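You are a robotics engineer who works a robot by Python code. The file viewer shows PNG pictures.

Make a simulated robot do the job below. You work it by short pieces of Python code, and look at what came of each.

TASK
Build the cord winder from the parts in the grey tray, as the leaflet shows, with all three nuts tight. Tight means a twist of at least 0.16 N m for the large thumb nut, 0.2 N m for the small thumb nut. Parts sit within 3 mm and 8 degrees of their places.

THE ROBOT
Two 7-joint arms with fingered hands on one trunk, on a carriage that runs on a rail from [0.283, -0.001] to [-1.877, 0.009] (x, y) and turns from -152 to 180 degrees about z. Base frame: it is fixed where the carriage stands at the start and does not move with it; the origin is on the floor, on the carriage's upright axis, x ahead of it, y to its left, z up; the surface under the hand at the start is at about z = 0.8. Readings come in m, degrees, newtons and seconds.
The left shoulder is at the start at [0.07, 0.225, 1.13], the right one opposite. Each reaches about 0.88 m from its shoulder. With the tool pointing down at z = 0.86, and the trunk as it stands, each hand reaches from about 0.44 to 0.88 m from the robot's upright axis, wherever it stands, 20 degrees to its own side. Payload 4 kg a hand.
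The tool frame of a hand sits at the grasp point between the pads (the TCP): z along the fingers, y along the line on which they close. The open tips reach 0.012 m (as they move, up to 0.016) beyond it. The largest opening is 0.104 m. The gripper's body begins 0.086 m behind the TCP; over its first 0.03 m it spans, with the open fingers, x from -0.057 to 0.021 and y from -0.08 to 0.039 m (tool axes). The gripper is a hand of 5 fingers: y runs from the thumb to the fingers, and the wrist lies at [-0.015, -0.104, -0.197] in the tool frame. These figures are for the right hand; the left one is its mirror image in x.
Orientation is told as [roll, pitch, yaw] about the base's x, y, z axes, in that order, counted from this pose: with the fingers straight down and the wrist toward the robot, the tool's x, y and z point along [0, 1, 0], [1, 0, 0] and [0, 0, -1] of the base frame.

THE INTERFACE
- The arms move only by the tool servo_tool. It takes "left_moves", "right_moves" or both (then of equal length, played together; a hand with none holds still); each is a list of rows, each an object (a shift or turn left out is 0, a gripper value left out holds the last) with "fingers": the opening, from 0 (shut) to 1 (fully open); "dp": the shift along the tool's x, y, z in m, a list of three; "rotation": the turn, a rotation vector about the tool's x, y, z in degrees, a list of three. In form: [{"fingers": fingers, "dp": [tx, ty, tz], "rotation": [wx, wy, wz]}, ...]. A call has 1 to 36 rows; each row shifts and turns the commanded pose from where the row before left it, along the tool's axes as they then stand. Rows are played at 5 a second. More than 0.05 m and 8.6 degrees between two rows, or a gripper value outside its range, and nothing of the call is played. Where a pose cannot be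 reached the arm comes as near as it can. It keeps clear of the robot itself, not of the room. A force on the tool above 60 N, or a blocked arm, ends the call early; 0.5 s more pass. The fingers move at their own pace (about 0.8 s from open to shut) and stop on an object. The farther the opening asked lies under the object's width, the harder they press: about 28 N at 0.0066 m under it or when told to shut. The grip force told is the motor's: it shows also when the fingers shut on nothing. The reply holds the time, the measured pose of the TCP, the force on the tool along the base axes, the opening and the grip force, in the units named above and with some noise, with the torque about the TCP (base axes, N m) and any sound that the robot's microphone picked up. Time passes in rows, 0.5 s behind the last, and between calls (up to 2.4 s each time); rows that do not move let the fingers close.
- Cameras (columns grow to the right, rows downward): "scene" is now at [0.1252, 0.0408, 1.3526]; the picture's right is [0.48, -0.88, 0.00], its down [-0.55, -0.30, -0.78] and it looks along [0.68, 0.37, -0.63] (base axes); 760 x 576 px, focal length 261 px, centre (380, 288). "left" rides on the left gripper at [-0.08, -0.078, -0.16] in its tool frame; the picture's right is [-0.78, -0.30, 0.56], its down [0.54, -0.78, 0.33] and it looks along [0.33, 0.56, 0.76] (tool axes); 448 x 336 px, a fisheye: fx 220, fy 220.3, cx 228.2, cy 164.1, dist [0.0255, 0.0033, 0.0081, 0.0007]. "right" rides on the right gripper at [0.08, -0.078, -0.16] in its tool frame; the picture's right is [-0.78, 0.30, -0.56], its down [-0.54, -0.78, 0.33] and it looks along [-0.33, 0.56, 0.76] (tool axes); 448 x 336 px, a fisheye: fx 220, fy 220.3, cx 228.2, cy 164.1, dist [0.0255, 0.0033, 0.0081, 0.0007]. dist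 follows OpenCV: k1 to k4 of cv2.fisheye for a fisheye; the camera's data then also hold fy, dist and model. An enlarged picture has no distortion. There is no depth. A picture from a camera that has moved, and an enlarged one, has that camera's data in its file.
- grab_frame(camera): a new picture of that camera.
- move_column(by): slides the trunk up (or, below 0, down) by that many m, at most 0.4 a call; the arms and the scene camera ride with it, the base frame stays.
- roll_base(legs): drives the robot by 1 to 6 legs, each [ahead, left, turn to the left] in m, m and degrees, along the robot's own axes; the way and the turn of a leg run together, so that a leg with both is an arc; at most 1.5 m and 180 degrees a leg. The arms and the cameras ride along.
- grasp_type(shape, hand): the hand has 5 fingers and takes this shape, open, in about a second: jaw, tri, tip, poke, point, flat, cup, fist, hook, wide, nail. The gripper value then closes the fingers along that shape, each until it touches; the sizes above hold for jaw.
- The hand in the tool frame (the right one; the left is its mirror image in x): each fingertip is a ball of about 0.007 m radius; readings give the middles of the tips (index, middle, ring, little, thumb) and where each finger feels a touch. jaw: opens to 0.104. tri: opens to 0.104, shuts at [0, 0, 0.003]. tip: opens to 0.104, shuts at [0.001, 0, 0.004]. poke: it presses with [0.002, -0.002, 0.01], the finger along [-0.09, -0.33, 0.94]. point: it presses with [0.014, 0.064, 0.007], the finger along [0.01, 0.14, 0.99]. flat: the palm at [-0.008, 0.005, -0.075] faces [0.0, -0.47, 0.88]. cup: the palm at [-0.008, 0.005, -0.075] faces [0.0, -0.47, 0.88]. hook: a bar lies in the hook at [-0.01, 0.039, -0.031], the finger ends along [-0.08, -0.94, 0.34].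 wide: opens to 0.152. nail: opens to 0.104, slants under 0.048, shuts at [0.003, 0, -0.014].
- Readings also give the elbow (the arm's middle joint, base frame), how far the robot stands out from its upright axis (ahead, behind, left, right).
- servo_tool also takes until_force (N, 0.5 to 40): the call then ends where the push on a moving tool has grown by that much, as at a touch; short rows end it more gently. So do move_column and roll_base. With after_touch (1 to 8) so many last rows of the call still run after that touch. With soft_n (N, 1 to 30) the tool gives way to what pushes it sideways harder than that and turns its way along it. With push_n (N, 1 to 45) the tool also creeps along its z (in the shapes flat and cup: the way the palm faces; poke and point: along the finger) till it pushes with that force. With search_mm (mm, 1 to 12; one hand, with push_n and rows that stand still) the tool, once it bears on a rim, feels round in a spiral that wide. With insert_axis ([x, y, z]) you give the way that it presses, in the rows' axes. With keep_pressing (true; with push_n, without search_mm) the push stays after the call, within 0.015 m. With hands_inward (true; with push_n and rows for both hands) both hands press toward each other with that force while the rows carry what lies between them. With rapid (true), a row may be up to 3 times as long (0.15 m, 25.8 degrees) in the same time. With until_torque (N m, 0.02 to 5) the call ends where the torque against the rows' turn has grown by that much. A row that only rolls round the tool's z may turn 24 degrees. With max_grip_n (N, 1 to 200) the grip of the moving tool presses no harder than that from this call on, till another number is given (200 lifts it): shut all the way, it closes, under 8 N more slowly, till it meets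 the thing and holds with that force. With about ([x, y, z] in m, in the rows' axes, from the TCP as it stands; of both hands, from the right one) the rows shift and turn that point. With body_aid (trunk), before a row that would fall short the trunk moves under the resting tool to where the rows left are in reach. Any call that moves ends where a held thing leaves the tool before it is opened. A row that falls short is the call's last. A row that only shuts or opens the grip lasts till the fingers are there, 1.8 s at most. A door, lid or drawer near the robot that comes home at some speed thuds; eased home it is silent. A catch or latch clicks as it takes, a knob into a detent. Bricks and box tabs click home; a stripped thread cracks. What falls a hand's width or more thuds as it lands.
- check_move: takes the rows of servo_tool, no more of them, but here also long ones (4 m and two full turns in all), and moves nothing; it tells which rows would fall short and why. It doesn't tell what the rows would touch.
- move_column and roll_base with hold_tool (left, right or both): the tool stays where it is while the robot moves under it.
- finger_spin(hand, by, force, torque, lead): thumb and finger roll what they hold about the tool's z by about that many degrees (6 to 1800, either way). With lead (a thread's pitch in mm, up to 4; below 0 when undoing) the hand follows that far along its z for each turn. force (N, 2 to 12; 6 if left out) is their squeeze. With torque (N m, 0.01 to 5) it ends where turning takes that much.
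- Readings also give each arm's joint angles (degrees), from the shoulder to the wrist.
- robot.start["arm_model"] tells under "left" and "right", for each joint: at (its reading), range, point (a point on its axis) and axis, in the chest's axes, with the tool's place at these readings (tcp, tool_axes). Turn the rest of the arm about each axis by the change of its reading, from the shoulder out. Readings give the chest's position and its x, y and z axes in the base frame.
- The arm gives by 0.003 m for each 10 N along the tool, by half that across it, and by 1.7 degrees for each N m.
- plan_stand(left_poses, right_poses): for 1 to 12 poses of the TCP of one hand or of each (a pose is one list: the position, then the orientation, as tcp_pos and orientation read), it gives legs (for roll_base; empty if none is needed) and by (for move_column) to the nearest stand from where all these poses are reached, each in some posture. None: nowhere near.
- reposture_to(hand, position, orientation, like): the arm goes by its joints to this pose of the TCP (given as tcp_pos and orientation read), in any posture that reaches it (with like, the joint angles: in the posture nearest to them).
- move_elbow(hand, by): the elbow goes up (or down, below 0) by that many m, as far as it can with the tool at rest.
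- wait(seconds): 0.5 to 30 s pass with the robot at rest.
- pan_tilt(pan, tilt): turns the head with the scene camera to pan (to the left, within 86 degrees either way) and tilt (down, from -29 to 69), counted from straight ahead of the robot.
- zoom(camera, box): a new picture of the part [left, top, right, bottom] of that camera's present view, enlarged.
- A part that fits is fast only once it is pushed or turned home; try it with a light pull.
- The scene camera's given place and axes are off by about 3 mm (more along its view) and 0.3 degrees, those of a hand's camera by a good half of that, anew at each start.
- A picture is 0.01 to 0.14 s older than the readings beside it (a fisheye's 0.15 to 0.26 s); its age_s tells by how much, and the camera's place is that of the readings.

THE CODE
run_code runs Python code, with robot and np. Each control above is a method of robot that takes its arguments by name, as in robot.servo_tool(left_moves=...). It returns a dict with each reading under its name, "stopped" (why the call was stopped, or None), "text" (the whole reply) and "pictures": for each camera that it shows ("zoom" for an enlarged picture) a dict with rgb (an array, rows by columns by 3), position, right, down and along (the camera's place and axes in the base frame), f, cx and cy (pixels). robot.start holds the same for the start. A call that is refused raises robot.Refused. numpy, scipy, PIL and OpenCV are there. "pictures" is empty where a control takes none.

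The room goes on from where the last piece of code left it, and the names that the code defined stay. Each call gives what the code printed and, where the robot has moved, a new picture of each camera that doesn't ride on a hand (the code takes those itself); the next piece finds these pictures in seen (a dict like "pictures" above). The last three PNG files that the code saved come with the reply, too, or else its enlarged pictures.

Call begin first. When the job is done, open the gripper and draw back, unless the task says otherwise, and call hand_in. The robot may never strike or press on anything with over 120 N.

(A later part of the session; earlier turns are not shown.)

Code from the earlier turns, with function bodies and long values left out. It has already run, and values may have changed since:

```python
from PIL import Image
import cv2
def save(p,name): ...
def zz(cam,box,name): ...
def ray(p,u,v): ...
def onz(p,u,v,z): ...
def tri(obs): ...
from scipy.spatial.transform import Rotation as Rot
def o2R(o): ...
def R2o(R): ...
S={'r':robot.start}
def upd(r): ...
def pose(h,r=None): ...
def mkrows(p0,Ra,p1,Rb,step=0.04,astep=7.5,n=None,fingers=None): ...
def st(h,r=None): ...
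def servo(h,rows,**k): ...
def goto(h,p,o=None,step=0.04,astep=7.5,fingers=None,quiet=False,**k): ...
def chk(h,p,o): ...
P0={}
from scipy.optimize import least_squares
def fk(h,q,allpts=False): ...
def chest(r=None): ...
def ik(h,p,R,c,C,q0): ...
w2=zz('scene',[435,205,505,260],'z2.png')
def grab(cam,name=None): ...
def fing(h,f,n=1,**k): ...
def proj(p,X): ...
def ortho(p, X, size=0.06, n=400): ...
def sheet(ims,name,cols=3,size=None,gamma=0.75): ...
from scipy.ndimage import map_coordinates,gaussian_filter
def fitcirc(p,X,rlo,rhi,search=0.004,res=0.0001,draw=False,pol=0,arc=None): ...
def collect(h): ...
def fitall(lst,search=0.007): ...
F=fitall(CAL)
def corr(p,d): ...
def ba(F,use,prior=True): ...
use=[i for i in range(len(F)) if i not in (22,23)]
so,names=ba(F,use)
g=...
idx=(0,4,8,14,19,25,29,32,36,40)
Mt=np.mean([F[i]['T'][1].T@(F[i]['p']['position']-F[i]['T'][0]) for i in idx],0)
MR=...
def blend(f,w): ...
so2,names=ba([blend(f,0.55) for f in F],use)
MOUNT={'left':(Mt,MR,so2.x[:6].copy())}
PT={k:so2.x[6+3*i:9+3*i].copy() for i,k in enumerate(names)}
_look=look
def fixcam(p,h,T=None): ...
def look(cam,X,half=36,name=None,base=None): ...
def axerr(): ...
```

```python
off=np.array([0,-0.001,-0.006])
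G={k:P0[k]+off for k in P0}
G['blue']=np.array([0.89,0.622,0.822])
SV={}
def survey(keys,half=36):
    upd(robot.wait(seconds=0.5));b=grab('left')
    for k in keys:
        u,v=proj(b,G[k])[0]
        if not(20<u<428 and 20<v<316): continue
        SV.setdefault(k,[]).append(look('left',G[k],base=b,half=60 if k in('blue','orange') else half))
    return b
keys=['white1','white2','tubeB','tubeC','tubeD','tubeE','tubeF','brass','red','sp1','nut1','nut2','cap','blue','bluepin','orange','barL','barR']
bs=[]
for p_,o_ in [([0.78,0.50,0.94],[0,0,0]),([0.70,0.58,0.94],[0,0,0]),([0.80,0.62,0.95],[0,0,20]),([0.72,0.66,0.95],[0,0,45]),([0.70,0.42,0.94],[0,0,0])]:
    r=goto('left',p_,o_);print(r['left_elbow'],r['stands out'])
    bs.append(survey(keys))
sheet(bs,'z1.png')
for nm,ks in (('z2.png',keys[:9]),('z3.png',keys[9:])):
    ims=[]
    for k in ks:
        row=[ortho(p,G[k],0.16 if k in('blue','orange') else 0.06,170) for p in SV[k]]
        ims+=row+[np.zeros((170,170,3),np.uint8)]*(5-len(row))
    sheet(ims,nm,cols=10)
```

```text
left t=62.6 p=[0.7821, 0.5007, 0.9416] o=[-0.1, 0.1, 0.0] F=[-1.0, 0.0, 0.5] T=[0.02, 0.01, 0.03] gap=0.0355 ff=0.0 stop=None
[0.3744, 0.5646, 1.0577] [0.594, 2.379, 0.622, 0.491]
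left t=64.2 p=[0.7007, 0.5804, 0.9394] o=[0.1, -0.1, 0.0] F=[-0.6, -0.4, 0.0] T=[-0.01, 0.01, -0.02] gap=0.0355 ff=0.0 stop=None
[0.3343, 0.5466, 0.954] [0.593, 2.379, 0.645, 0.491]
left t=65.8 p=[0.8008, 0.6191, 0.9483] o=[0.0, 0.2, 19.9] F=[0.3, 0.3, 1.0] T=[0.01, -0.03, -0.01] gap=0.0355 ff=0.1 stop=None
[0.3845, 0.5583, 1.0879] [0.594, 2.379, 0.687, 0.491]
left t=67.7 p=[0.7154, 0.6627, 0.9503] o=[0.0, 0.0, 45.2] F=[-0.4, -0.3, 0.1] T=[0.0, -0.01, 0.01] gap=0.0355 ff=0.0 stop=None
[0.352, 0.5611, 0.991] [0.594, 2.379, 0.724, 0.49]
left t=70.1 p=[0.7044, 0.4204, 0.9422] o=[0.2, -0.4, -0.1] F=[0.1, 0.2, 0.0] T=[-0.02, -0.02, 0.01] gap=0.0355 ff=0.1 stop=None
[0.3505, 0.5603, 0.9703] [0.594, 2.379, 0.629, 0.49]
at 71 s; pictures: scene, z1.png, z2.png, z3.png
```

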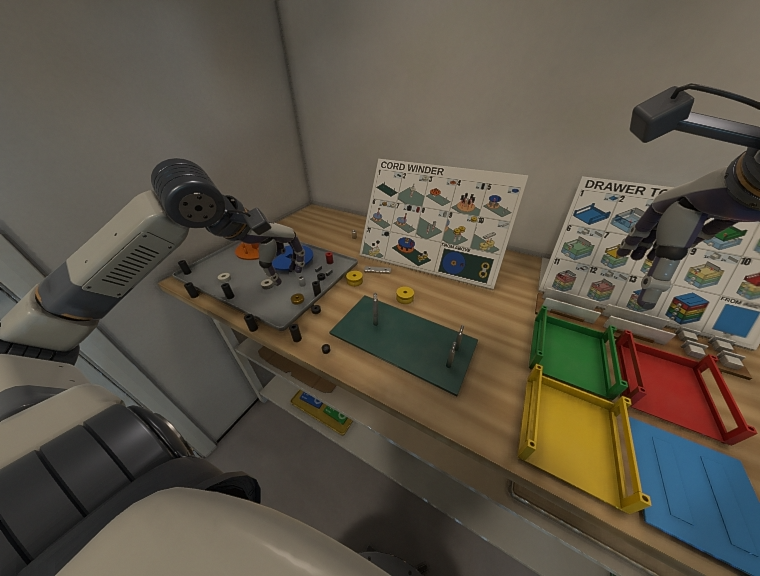

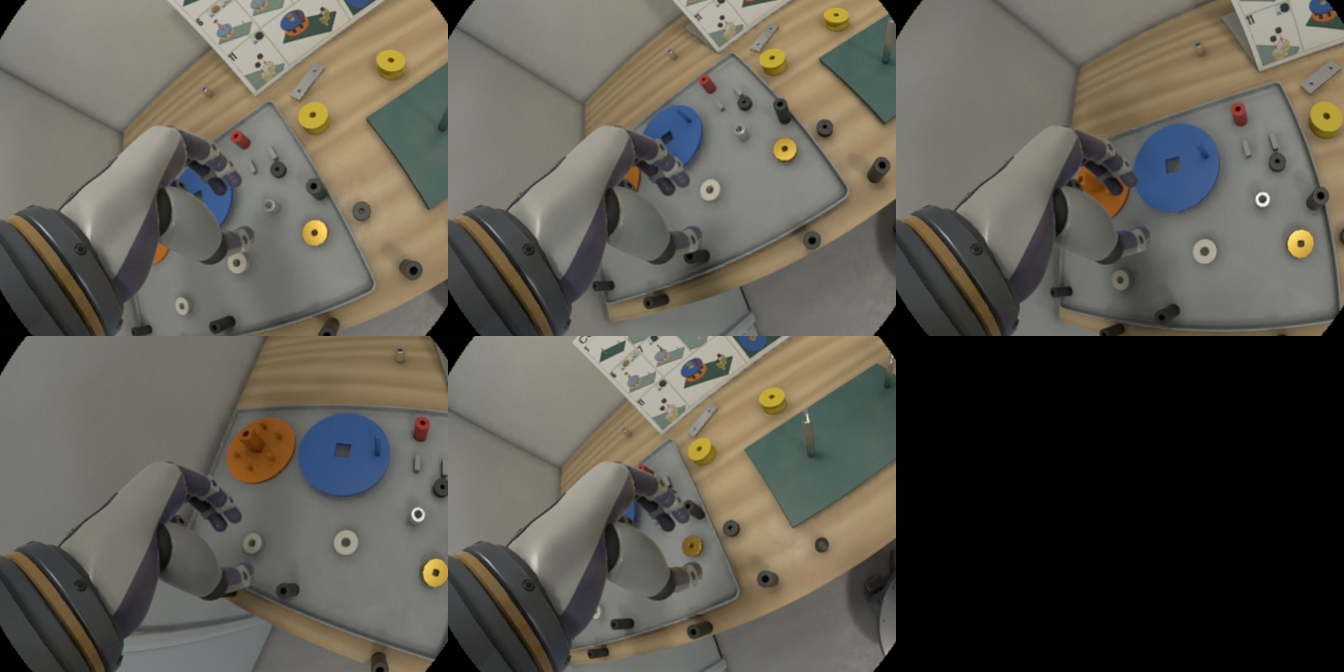

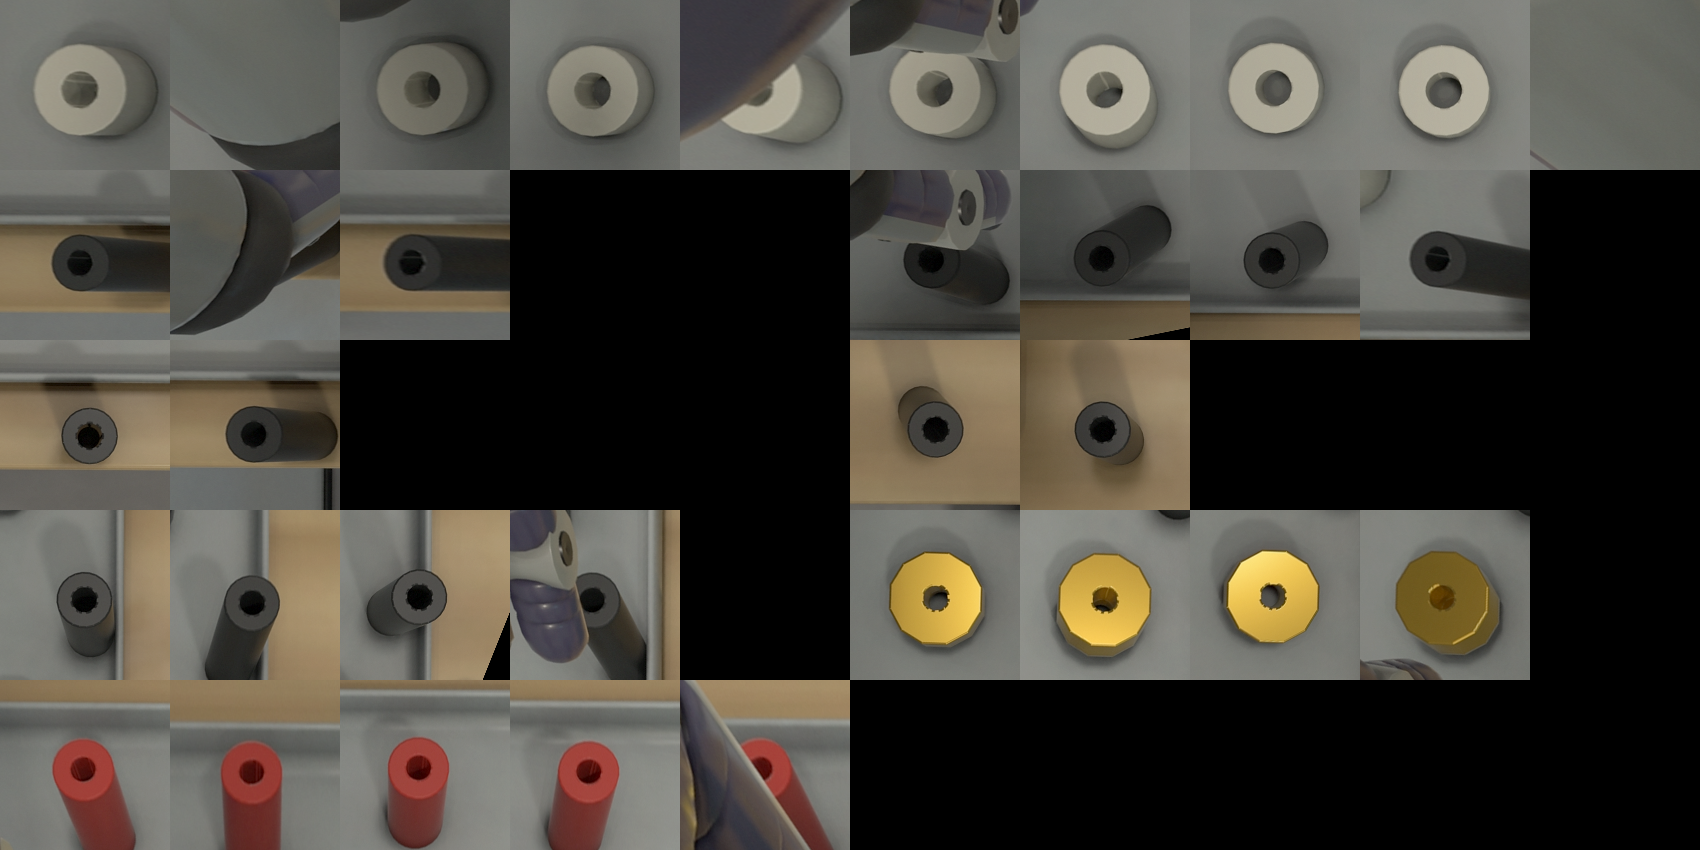

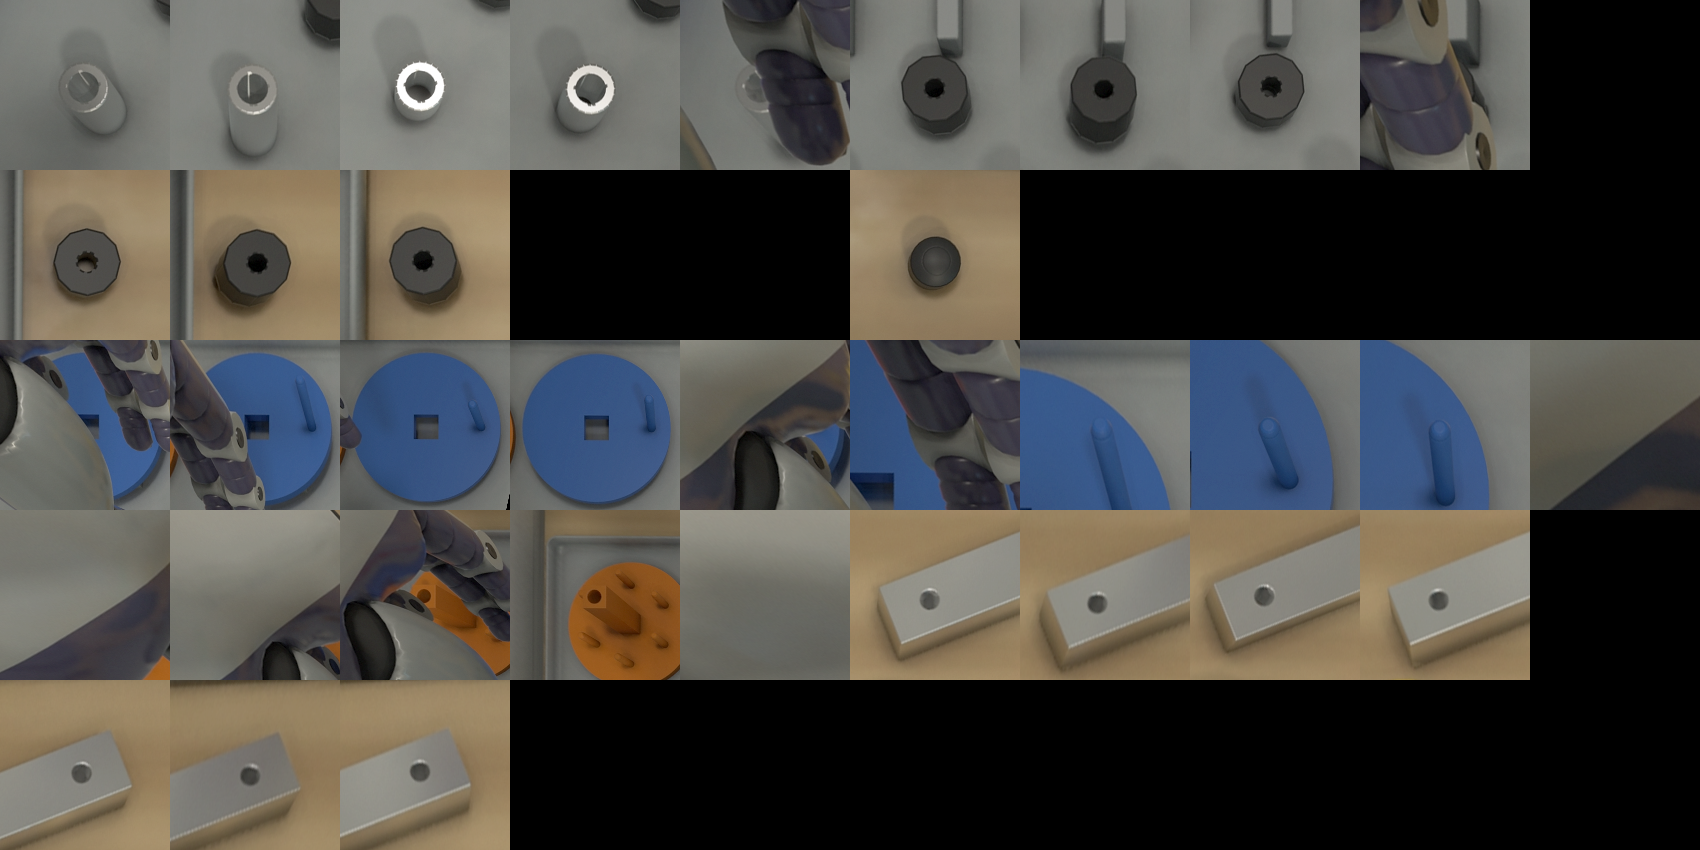

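```python
def meas(pics,X,rlo,rhi,search=0.005,qmin=0.55,pol=0,show=None,zfix=False):
    X=np.array(X,float)
    for it in range(2):
        fs=[fitcirc(p,X,rlo,rhi,search=search if it==0 else 0.002,draw=True,pol=pol) for p in pics]
        g=[f for f in fs if f['q']>=qmin]
        if not g: return None,fs
        A=np.zeros((3,3));b=np.zeros(3)
        for f in g:
            o,d=ray(f['p'],*f['uv']);M=np.eye(3)-np.outer(d,d);A+=M;b+=M@o
        w=1e3 if zfix else 0.002
        A[2,2]+=w;b[2]+=w*X[2];X=np.linalg.solve(A,b)
    err=[np.linalg.norm(onz(f['p'],*f['uv'],X[2])-X)*1000 for f in g]
    if show: print(show,X.round(4),'r',np.round([f['r']*1000 for f in g],2),'q',np.round([f['q'] for f in fs],2),'err',np.round(err,1))
    return X,fs
RR=dict(white1=(.0155,.0165),white2=(.0155,.0165),tubeB=(.009,.0102),tubeC=(.009,.0102),tubeD=(.009,.0102),tubeE=(.009,.0102),tubeF=(.009,.0102),red=(.010,.0112),sp1=(.008,.009),nut1=(.011,.012),nut2=(.011,.012),brass=(.0155,.0168),cap=(.008,.0095),barL=(.003,.004),barR=(.003,.004),blue=(.068,.072))
for k,(a,c) in RR.items():
    X,fs=meas(SV[k],G[k],a,c,show=k,search=0.007,qmin=0.5 if k[:3] in('nut','bra') else 0.65)
    if X is not None: PT[k]=X
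for k,(a,c) in dict(white2=(.0055,.007),white1=(.0055,.007),tubeC=(.003,.0052),tubeF=(.003,.0052),red=(.003,.0052),sp1=(.0045,.006),nut2=(.0025,.004)).items():
    meas(SV[k],PT[k],a,c,show=k+' hole',search=0.0015,zfix=True)
sheet([ortho(SV['blue'][3],PT['blue'],0.16,640),ortho(SV['orange'][3],[0.89,0.775,0.81],0.16,640)],'z1.png')
```

```text
white1 [0.7226 0.7222 0.8163] r [16.04 15.93 15.89] q [0.81 0.32 0.9  0.88 0.57] err [0.2 0.3 0.3]
white2 [0.76   0.5894 0.8152] r [16.   15.98 15.93 15.93] q [0.78 0.99 1.   0.97 0.42] err [0.1 0.2 0.3 0.4]
tubeB [0.6372 0.7339 0.8421] r [9.86 9.89] q [0.74 0.35 0.69] err [0.1 0.1]
tubeC [0.6783 0.6403 0.8449] r [10.01  9.98  9.94  9.87] q [0.65 0.93 0.82 0.75] err [0.4 0.7 0.2 0.8]
tubeD [0.6305 0.4982 0.842 ] r [9.83 9.8 ] q [1.   0.72] err [0.3 0.3]
tubeE [0.6563 0.3865 0.8417] r [9.84 9.87] q [0.9 1. ] err [0.3 0.3]
tubeF [0.7967 0.4393 0.8422] r [9.74 9.68] q [0.79 0.6  0.71 0.47] err [0. 0.]
red [0.9392 0.5064 0.8343] r [10.95 10.95 10.95 10.93] q [0.86 0.83 0.82 0.88 0.64] err [0.3 0.4 0.5 0.7]
sp1 [0.8108 0.506  0.8283] r [8.51 8.4  8.37] q [0.62 0.67 0.81 0.82 0.61] err [0.4 0.5 0.5]
nut1 [0.8565 0.4753 0.8186] r [11.4] q [0.49 0.43 0.54 0.4 ] err [0.]
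nut2 [0.7451 0.4034 0.8133] r [11.64] q [0.69 0.49 0.46] err [0.]
brass [0.7504 0.4681 0.8168] r [15.82 15.82] q [0.54 0.56 0.46 0.46] err [0.1 0.1]
cap [0.6617 0.3093 0.8113] r [8.93] q [0.94] err [0.]
barL [0.963  0.3774 0.8077] r [3.47 3.37 3.47 3.37] q [0.88 0.75 0.92 0.75] err [0.6 0.9 0.7 0.7]
barR [0.9782 0.3326 0.81  ] r [3.46 3.35 3.38] q [0.79 0.74 0.79] err [0.3 0.9 0.6]
blue [0.8888 0.6213 0.8199] r [70.23 70.13] q [0.35 0.64 0.88 0.88 0.4 ] err [0.5 0.5]
white2 hole [0.76   0.5895 0.8152] r [6.42 6.41 6.41 6.4 ] q [0.92 1.   1.   0.99 0.49] err [0.2 0.2 0.3 0.4]
white1 hole [0.7226 0.7223 0.8163] r [6.37 6.36 6.37] q [0.88 0.44 0.89 0.94 0.4 ] err [0.2 0.3 0.3]
tubeC hole [0.6783 0.6405 0.8449] r [4.44 4.42 4.44 4.28] q [0.79 0.97 0.88 0.76] err [0.3 0.6 0.3 0.8]
tubeF hole [0.7967 0.4396 0.8422] r [4.45 4.4  4.43 4.37] q [0.9  0.93 0.82 0.78] err [0.5 0.8 0.1 1.8]
red hole [0.9394 0.5063 0.8343] r [4.36 4.32 4.38 4.32] q [0.96 0.78 0.99 0.97 0.42] err [0.3 0.6 0.5 0.8]
sp1 hole [0.811  0.5061 0.8283] r [5.46 5.42 5.36 5.38] q [0.86 0.94 0.83 0.86 0.54] err [0.2 0.5 0.4 0.6]
nut2 hole [0.7452 0.4038 0.8133] r [3.37 3.3  3.3 ] q [0.57 0.89 0.85] err [0.5 0.6 1.1]
at 71 s; pictures: z1.png
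```

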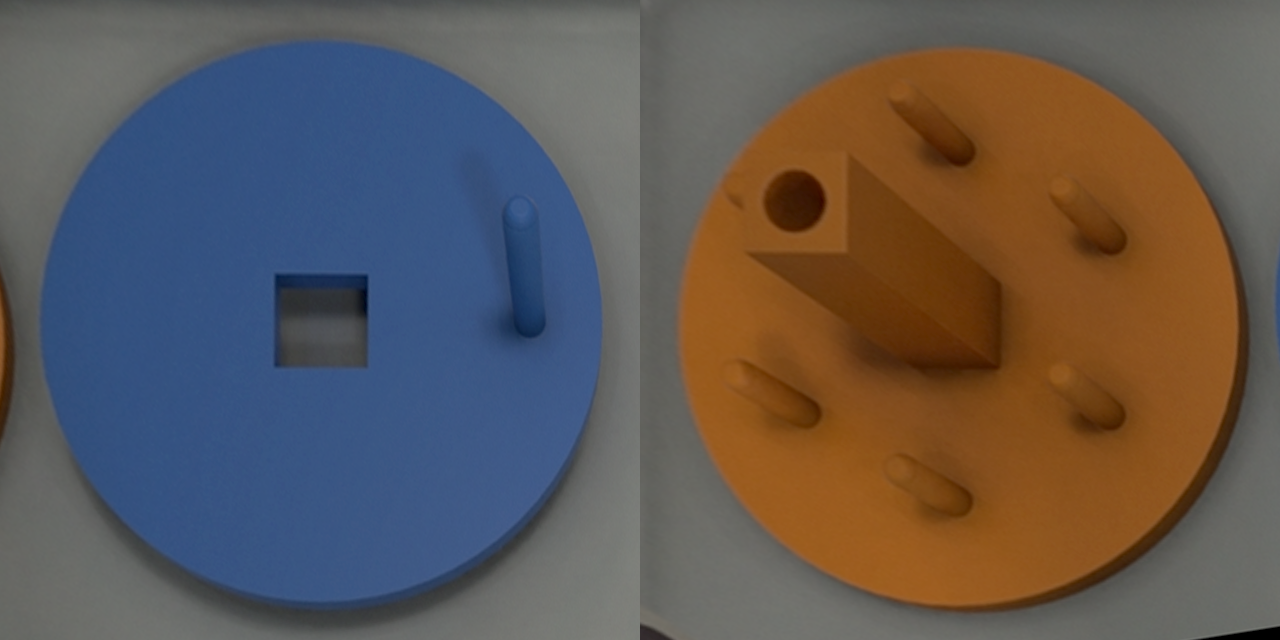

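```python
src=np.float32([(197,42),(487,90),(401,402),(120,345)]);dst=np.float32([(20,20),(520,20),(520,620),(20,620)])
H=cv2.getPerspectiveTransform(src,dst)
im=cv2.warpPerspective(w2['rgb'],H,(1060,640),flags=cv2.INTER_CUBIC)
sheet([im],'z1.png')
def hp(*a): return cv2.perspectiveTransform(np.float32([a]),H)[0]
pg=hp((224,289),(239,320),(292,333),(329,317));print(pg)
bs_=hp((445,304),(624,415),(714,378));print(bs_)
L=(bs_[1]-bs_[0])/300;W=(bs_[2]-bs_[1])/150
A=np.linalg.inv(np.c_[L,W]);q=pg@A.T;print(q)
for i in range(3): d=q[i+1]-q[i];print(np.linalg.norm(d),np.degrees(np.arctan2(d[1],d[0])))
```

```text
[[174.56569 473.88013]
 [213.83421 526.9265 ]
 [308.96103 531.7231 ]
 [363.5001  488.15735]]
[[ 547.4524   422.65714]
 [ 879.90985  561.5245 ]
 [1000.83386  463.18973]]
[[ 451.47067 -404.07642]
 [ 513.7692  -441.0048 ]
 [ 573.9959  -405.79575]
 [ 574.5715  -338.93408]]
72.4211 -30.657959
69.76339 30.310926
66.864136 89.50679
at 71 s; pictures: z1.png
```

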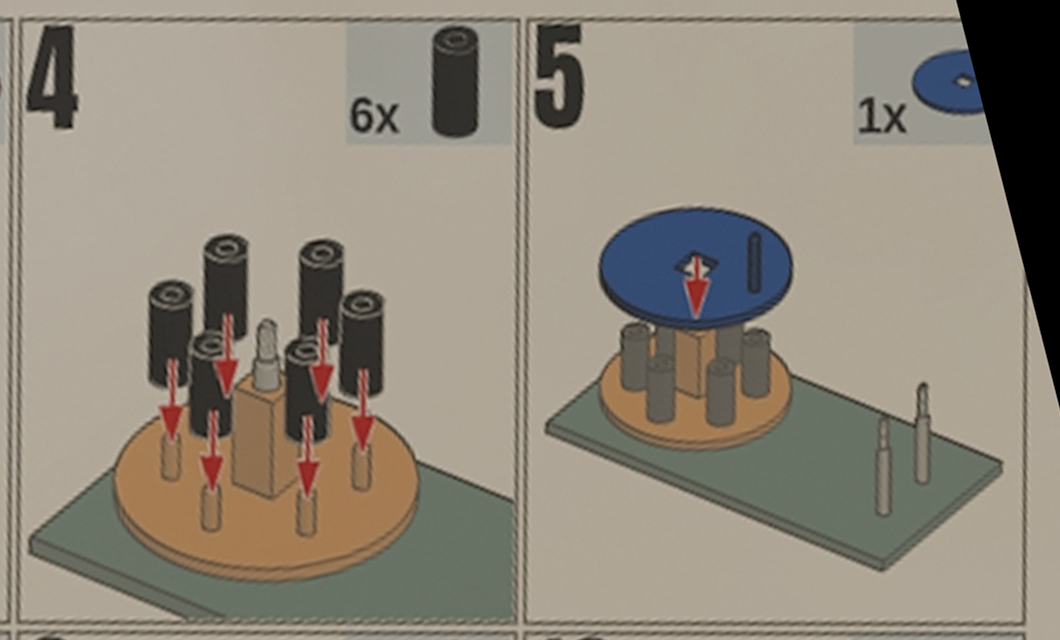

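```python
def mv(h,d,step=0.03,n=None,quiet=False,fingers=None,**k):
    p0,R=pose(h);rows=mkrows(p0,R,p0+np.array(d,float),R,step,n=n,fingers=fingers)
    r=servo(h,rows,**k)
    if not quiet: print(st(h))
    return r
def rest(t=0.5): return upd(robot.wait(seconds=t))
def gapf(g): return min(1,g/0.104)
def see(X,rlo,rhi,search=0.005,h='left',half=36,pol=0,arc=None,wait=True):
    if wait: rest()
    p=look(h,X,half=half);f=fitcirc(p,X,rlo,rhi,search=search,draw=True,pol=pol,arc=arc)
    tp,tR=p['tool'];f['rel']=tR.T@(f['C']-tp);f['d']=f['C']-tp
    return f
def extra(r):
    base=set(robot.start.keys())
    return {k:v for k,v in r.items() if k not in base and 'joints allow' not in k}
fing('left',gapf(0.052))
X=PT['white2']
goto('left',[X[0]-.001,X[1],0.90],[0,0,0])
goto('left',[X[0]-.001,X[1],0.845],[0,0,0],step=0.02)
f=see(X,.0155,.0165);print(f['C'].round(4),f['rel'].round(4),f['q'],S['r']['left_elbow'],S['r']['left_fingertips'])
sheet([f['p'],f['im'],look('scene',X,40)],'z1.png',size=448)
```

```text
left t=72.9 p=[0.7599, 0.5883, 0.9017] o=[-0.1, 0.3, -0.1] F=[-0.1, 0.1, 0.8] T=[-0.03, -0.03, -0.01] gap=0.0511 ff=0.1 stop=None
left t=74.1 p=[0.7563, 0.5895, 0.8441] o=[0.0, 0.2, 0.0] F=[0.7, -0.4, -0.5] T=[-0.02, 0.0, 0.01] gap=0.0511 ff=0.1 stop=None
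[0.7551 0.5929 0.8152] [ 0.0036 -0.0015  0.0289] 0.4722222222222222 [0.3479, 0.5508, 0.9623] [[-0.0077, 0.0323, 0.003], [0.0093, 0.0328, 0.0047], [0.0244, -0.0068, -0.0551], [0.0366, -0.0076, -0.0617], [-0.0005, -0.0337, 0.0021]]
at 75 s; pictures: scene, z1.png
```

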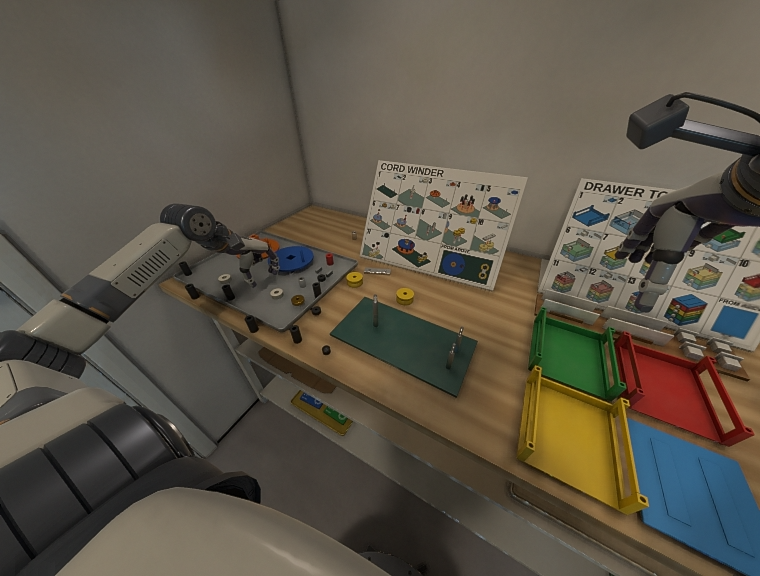

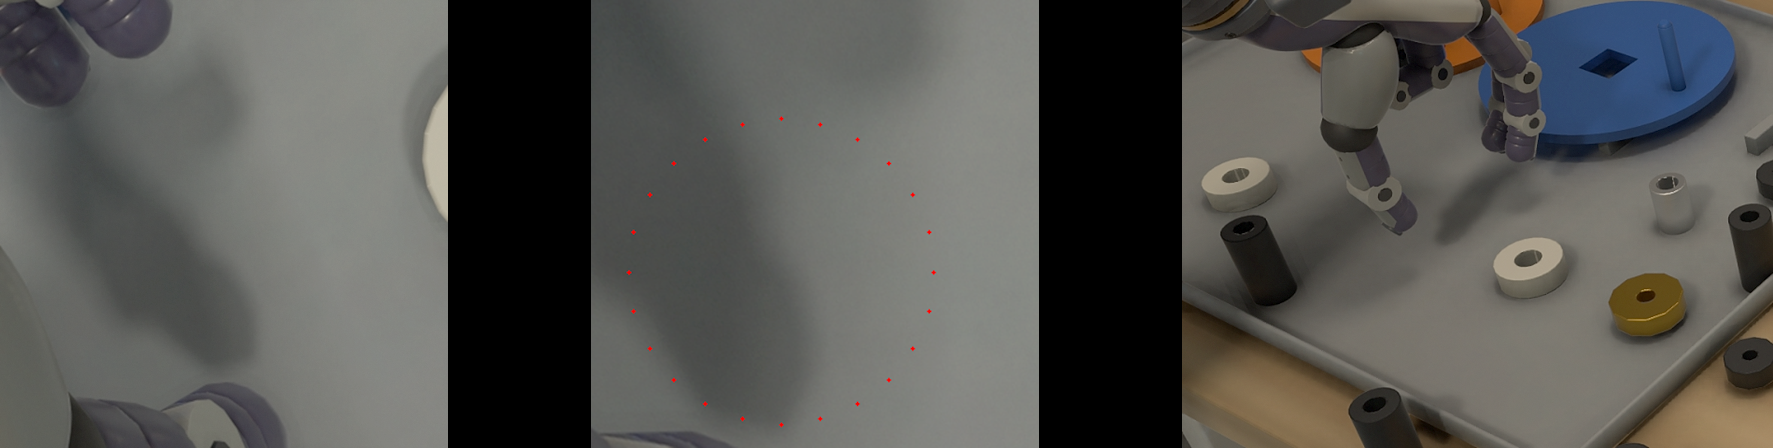

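```python
sc=look('scene',X,40)
print(onz(sc,(1529-1182)*576/448,259*576/448,0.822))
mv('left',[0,0,0.05])
rest();b=grab('left','l.png')
X2=onz(sc,(1529-1182)*576/448,259*576/448,0.822)+off;X2[2]=0.8158
f=see(X2,.0155,.0165,search=0.008);print(f['C'].round(4),f['q'])
sheet([f['p'],f['im']],'z1.png',size=448)
a=zz('scene',[150,220,440,380],'z2.png')
```

```text
[0.7461902 0.5382642 0.822    ]
left t=75.4 p=[0.7558, 0.5884, 0.8943] o=[0.1, 0.2, -0.1] F=[0.1, -0.4, -0.3] T=[0.0, 0.01, 0.04] gap=0.0511 ff=0.0 stop=None
[0.7459 0.5398 0.8158] 0.9861111111111112
at 76 s; pictures: scene, l.png, z1.png, z2.png
```

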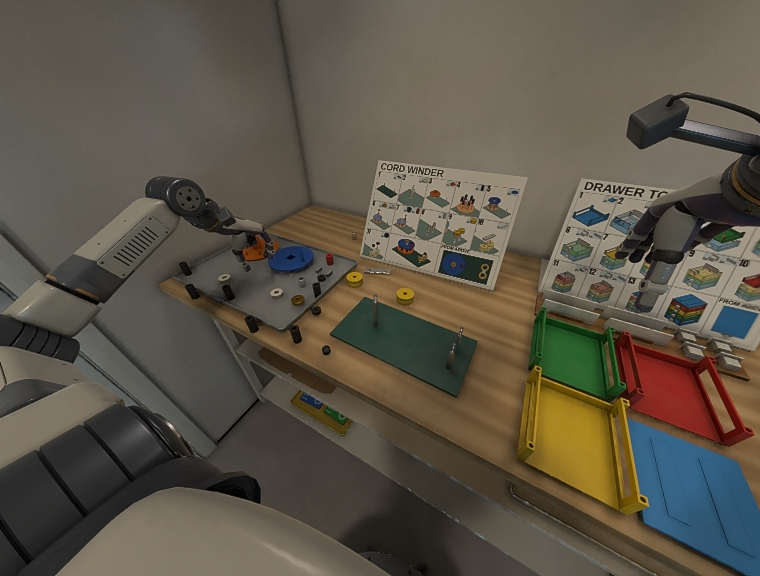

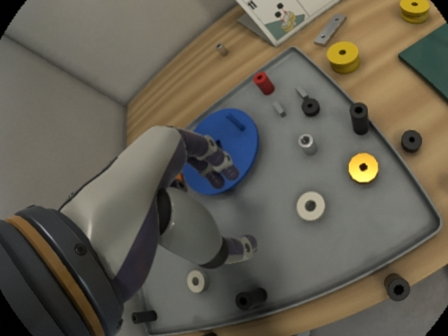

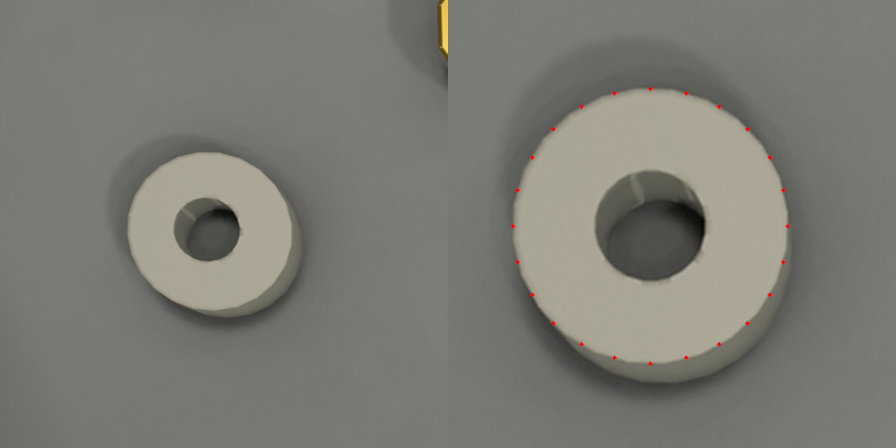

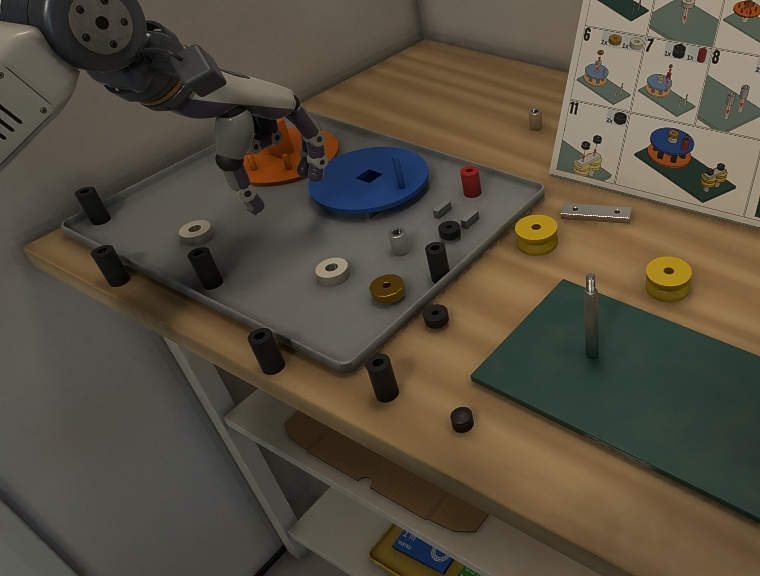

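```python
X=f['C'].copy();PT['white2']=X
goto('left',[X[0]-.001,X[1],0.86],[0,0,0],step=0.02)
f=see(X,.0155,.0165);print(f['C'].round(4),f['rel'].round(4),f['q'])
assert f['q']>0.7
d=f['d'];mv('left',[d[0]-0.0008,d[1],-0.025],step=0.015)
f=see(X,.0155,.0165);print(f['C'].round(4),f['rel'].round(4),f['q'])
assert f['q']>0.6
d=f['d'];mv('left',[d[0]-0.0008,d[1],-0.008])
r=mv('left',[0,0,-0.016],step=0.002,until_force=3);print(extra(r))
f2=see(X,.0155,.0165);print(f2['C'].round(4),f2['rel'].round(4),f2['q'],st('left'))
sheet([f['p'],f2['p'],look('scene',X,30)],'z1.png',size=448)
```

```text
left t=77.6 p=[0.7461, 0.5384, 0.8599] o=[0.3, -0.3, 0.5] F=[-0.1, 0.6, -0.1] T=[0.0, -0.03, 0.03] gap=0.0511 ff=0.1 stop=None
[0.7467 0.5394 0.8158] [ 0.0009 -0.0001  0.0438] 0.9444444444444444
left t=78.9 p=[0.7452, 0.5392, 0.8326] o=[0.2, -0.2, 0.5] F=[0.0, 0.0, 1.1] T=[0.04, 0.03, 0.0] gap=0.0511 ff=0.1 stop=None
[0.7462 0.5395 0.8158] [-0.      0.0007  0.0174] 0.9166666666666666
left t=80.0 p=[0.7455, 0.5399, 0.8251] o=[0.3, -0.3, 0.5] F=[-0.2, -0.2, -0.4] T=[0.01, 0.02, -0.01] gap=0.0511 ff=0.1 stop=None
left t=82.0 p=[0.7444, 0.5394, 0.8168] o=[0.3, -0.2, 0.5] F=[0.7, 0.3, 0.3] T=[-0.01, 0.02, -0.02] gap=0.0518 ff=0.0 stop=stopped in row 7 (left hand): the force on the tool changed by as much as was asked; the commanded pose now lies on the row's line, as far along as the tool got
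{'stopped in row 7 (left hand)': "the force on the tool changed by as much as was asked; the commanded pose now lies on the row's line, as far along as the tool got"}
[0.7464 0.5389 0.8158] [0.0002 0.0013 0.0007] 0.9027777777777778 left t=82.5 p=[0.7445, 0.5394, 0.8168] o=[0.3, -0.3, 0.5] F=[0.3, 0.0, 0.3] T=[0.04, 0.0, 0.0] gap=0.0517 ff=0.0 stop=None
at 83 s; pictures: scene, z1.png
```

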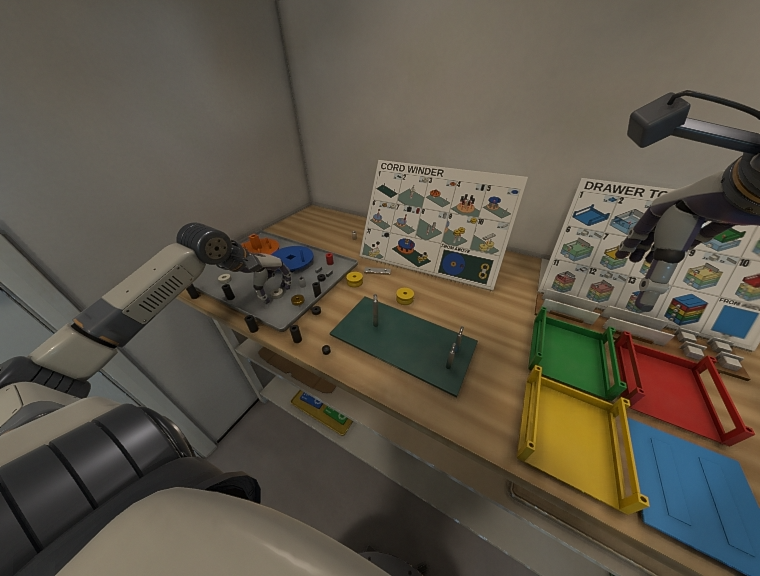

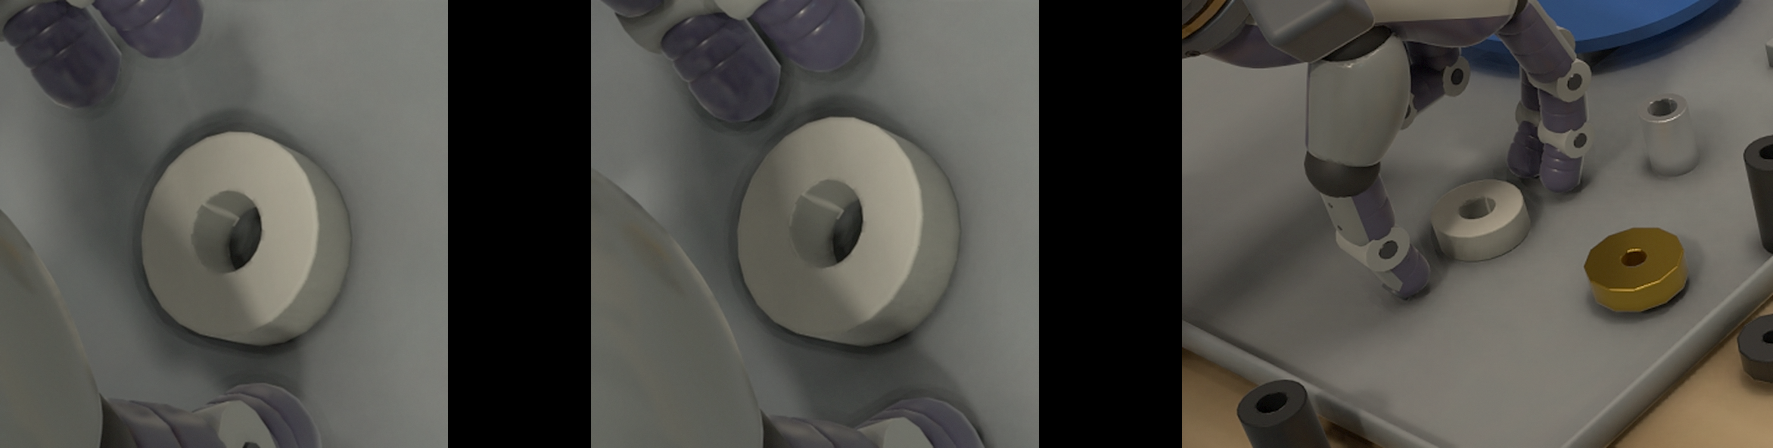

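```python
mv('left',[0,0,0.0007])
r=fing('left',0,max_grip_n=12);print(st('left'),r['left_fingertips'],extra(r))
f1=see(X,.0155,.0165);print(f1['C'].round(4),f1['rel'].round(4),f1['q'])
r=mv('left',[0,0,0.04],step=0.008);print(extra(r))
def held(zt,h='left'):
    p,R=pose(h);return p+R@np.array([0,0,zt])
f2=see(held(f1['rel'][2]),.0155,.0165);print(f2['rel'].round(4),f2['q'],f2['r'])
sheet([f1['p'],f2['p'],look('scene',held(0),30)],'z1.png',size=448)
```

```text
left t=83.1 p=[0.7454, 0.5397, 0.8167] o=[0.3, -0.2, 0.5] F=[0.2, 1.1, -0.3] T=[0.02, 0.01, -0.01] gap=0.0517 ff=0.1 stop=None
left t=84.8 p=[0.7454, 0.5397, 0.8167] o=[0.3, -0.3, 0.5] F=[-0.6, 0.2, 0.1] T=[0.02, 0.01, -0.03] gap=0.025 ff=8.9 stop=None [[-0.0094, 0.0182, 0.0041], [0.0095, 0.0183, 0.0029], [0.0256, -0.0076, -0.0578], [0.0363, -0.0076, -0.0641], [-0.0003, -0.0197, 0.0029]] {'left_mean force': [0.11, -0.11, 0.11], 'left_touch': [[-0.0076, 0.014, 0.0039], [0.006, 0.0135, 0.0034], None, None, [-0.0005, -0.0142, 0.0023]], 'right_mean force': [-0.11, -0.11, -0.04]}
[0.7464 0.5395 0.8158] [0.0003 0.0005 0.0012] 0.5277777777777778
left t=87.0 p=[0.7446, 0.5398, 0.8563] o=[0.3, -0.3, 0.5] F=[1.0, 0.7, 0.1] T=[-0.01, -0.02, 0.02] gap=0.0234 ff=10.3 stop=None
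{'left_touch': [[-0.007, 0.0148, 0.0035], [0.0057, 0.0141, 0.0035], None, None, [-0.0006, -0.0147, 0.0037]]}
[0.0001 0.0005 0.0011] 0.5277777777777778 0.01614960548618894
at 87 s; pictures: scene, z1.png
```

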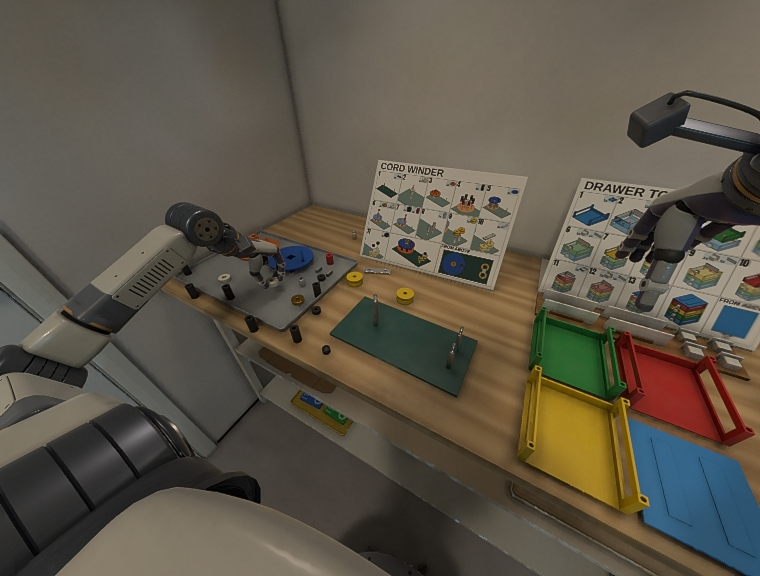

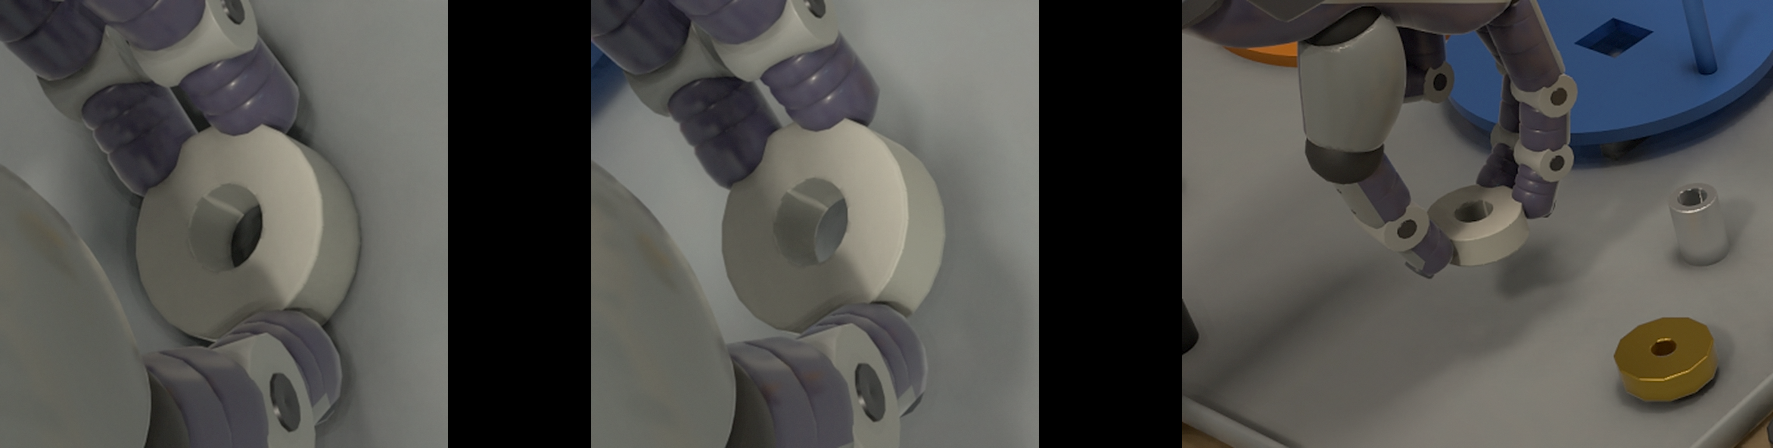

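```python
def frame(par):
    return Rot.from_rotvec([par[3],par[4],0]).as_matrix()
def cylpts(par,spec,cam):
    # par: top centre xyz, tilt rx, ry ; spec: ro, ri, h
    ro,ri,h=spec[:3];R=frame(par);c=par[:3];v=R.T@(cam-c);az=np.arctan2(v[1],v[0]);dist=np.hypot(v[0],v[1])
    al=np.arccos(min(0.999,ro/max(dist,1e-6)));P=[];T=[]
    def circ(r,z,th):
        P.append(np.c_[r*np.cos(th),r*np.sin(th),np.full(len(th),z)]);T.append(np.c_[-np.sin(th),np.cos(th),0*th])
    circ(ro,0,az+np.linspace(0,2*np.pi,48,endpoint=False))
    if ri: circ(ri,0,az+np.linspace(0,2*np.pi,32,endpoint=False))
    circ(ro,-h,az+np.linspace(-al,al,24))
    m=max(3,int(h/0.002))
    for sg in (-1,1):
        t=az+sg*al;z=-np.linspace(0.1,0.9,m)*h
        P.append(np.c_[np.full(m,ro*np.cos(t)),np.full(m,ro*np.sin(t)),z]);T.append(np.tile([0,0,1.],(m,1)))
    return np.vstack(P)@R.T+c,np.vstack(T)@R.T
def fitmodel(pics,par,fn,wins=(0.002,0.0012,0.0007,0.0005),zsig=0.001,tsig=0.2,name=None,extra_sig=None):
    par=np.array(par,float);p0=par.copy();Gs=[]
    for p in pics:
        f=cv2.GaussianBlur(np.sqrt(np.asarray(p['rgb']).astype(np.float32)+4),(0,0),1.0);Gs.append(f)
    for w in wins:
        obs=[]
        for p,g in zip(pics,Gs):
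            P,T=fn(par,np.array(p['position']));uv=proj(p,P);t=proj(p,P+T*1e-4)-uv;t/=np.linalg.norm(t,axis=1)[:,None]+1e-12;n=np.c_[-t[:,1],t[:,0]]
            sc=p['f']/((P.mean(0)-p['position'])@p['along']);k=max(2.5,w*sc);d=np.arange(-k,k+.01,.5)
            xy=uv[:,None,:]+d[None,:,None]*n[:,None,:]
            val=np.stack([map_coordinates(g[:,:,c],[xy[...,1],xy[...,0]],order=1,mode='nearest') for c in range(3)],-1)
            gr=np.linalg.norm(np.gradient(val,axis=1),axis=2);gw=gr*np.exp(-0.5*(d/k)**2)[None]
            j=gw.argmax(1);s_=gr[np.arange(len(j)),j];ok=(j>0)&(j<len(d)-1)&(s_>0.025)
            obs.append((p,uv+d[j][:,None]*n,n,ok*np.minimum(1,s_/0.08),sc))
        def res(x):
            o=[]
            for p,e,n,wt,sc in obs:
                P,_=fn(x,np.array(p['position']));o.append(((proj(p,P)-e)*n).sum(1)*wt/sc*1000)
            pr=[(x[2]-p0[2])/zsig*0.3,(x[3]-p0[3])/tsig*0.3,(x[4]-p0[4])/tsig*0.3]
            return np.concatenate(o+[pr])
        so=least_squares(res,par,loss='cauchy',f_scale=max(0.12,w*200),x_scale=[1e-3]*3+[0.03]*(len(par)-3));par=so.x
    wt=np.concatenate([o[3] for o in obs]);rr=so.fun[:-3];q=float(((np.abs(rr)<0.25)&(wt>0.4)).mean())
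    ims=[]
    for p in pics:
        im=np.array(p['rgb']).copy();P,_=fn(par,np.array(p['position']))
        for u,v in proj(p,P): cv2.circle(im,(int(round(u)),int(round(v))),1,(255,0,0),-1)
        ims.append(im)
    return dict(par=par,C=par[:3],axis=frame(par)[:,2],tilt=np.degrees(par[3:5]),q=q,ims=ims)
def fitcyl(pics,X,spec,tilt=(0,0),**k):
    return fitmodel(pics,np.r_[X,np.radians(tilt)],lambda par,cam:cylpts(par,spec,cam),**k)
SP=dict(white=(.016,.0064,.012),tube=(.0099,.0044,.040),red=(.011,.0044,.030),sp=(.0085,.0054,.024),yel=(.0226,.0053,.020))
g=fitcyl([f2['p']],f2['C'],SP['white']);tp,tR=f2['p']['tool']
print(tR.T@(g['C']-tp),g['tilt'],g['q'])
A=PT['axle']
mv('left',[0,0,0.095],step=0.03)
goto('left',[A[0],A[1],0.945],[0,0,0],step=0.03)
fa=see(A,.0027,.0031);print(fa['C'].round(4),fa['rel'].round(4),fa['q'])
ph=look('left',held(0.004));g2=fitcyl([ph],ph['tool'][0]+ph['tool'][1]@(tR.T@(g['C']-tp)),SP['white']);print(ph['tool'][1].T@(g2['C']-ph['tool'][0]),g2['tilt'],g2['q'])
sheet(g['ims']+g2['ims']+[fa['p']],'z1.png',size=448)
```

```text
[0.00040706 0.0008287  0.001727  ] [1.95981029 0.16295428] 0.9051724137931034
left t=88.7 p=[0.7452, 0.5382, 0.9515] o=[0.3, -0.2, 0.5] F=[-0.7, 0.0, 0.4] T=[0.01, 0.02, -0.01] gap=0.0234 ff=10.6 stop=None
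left t=91.4 p=[0.7716, 0.2477, 0.9455] o=[-0.3, -0.1, -0.1] F=[-1.1, 0.0, 0.8] T=[-0.01, -0.01, 0.0] gap=0.0234 ff=11.3 stop=None
[0.7698 0.2436 0.9044] [-0.0036 -0.0026  0.0409] 0.4722222222222222
[0.00081127 0.00093392 0.00164597] [ 2.62212733 -0.51085436] 0.9137931034482759
at 92 s; pictures: scene, z1.png
```

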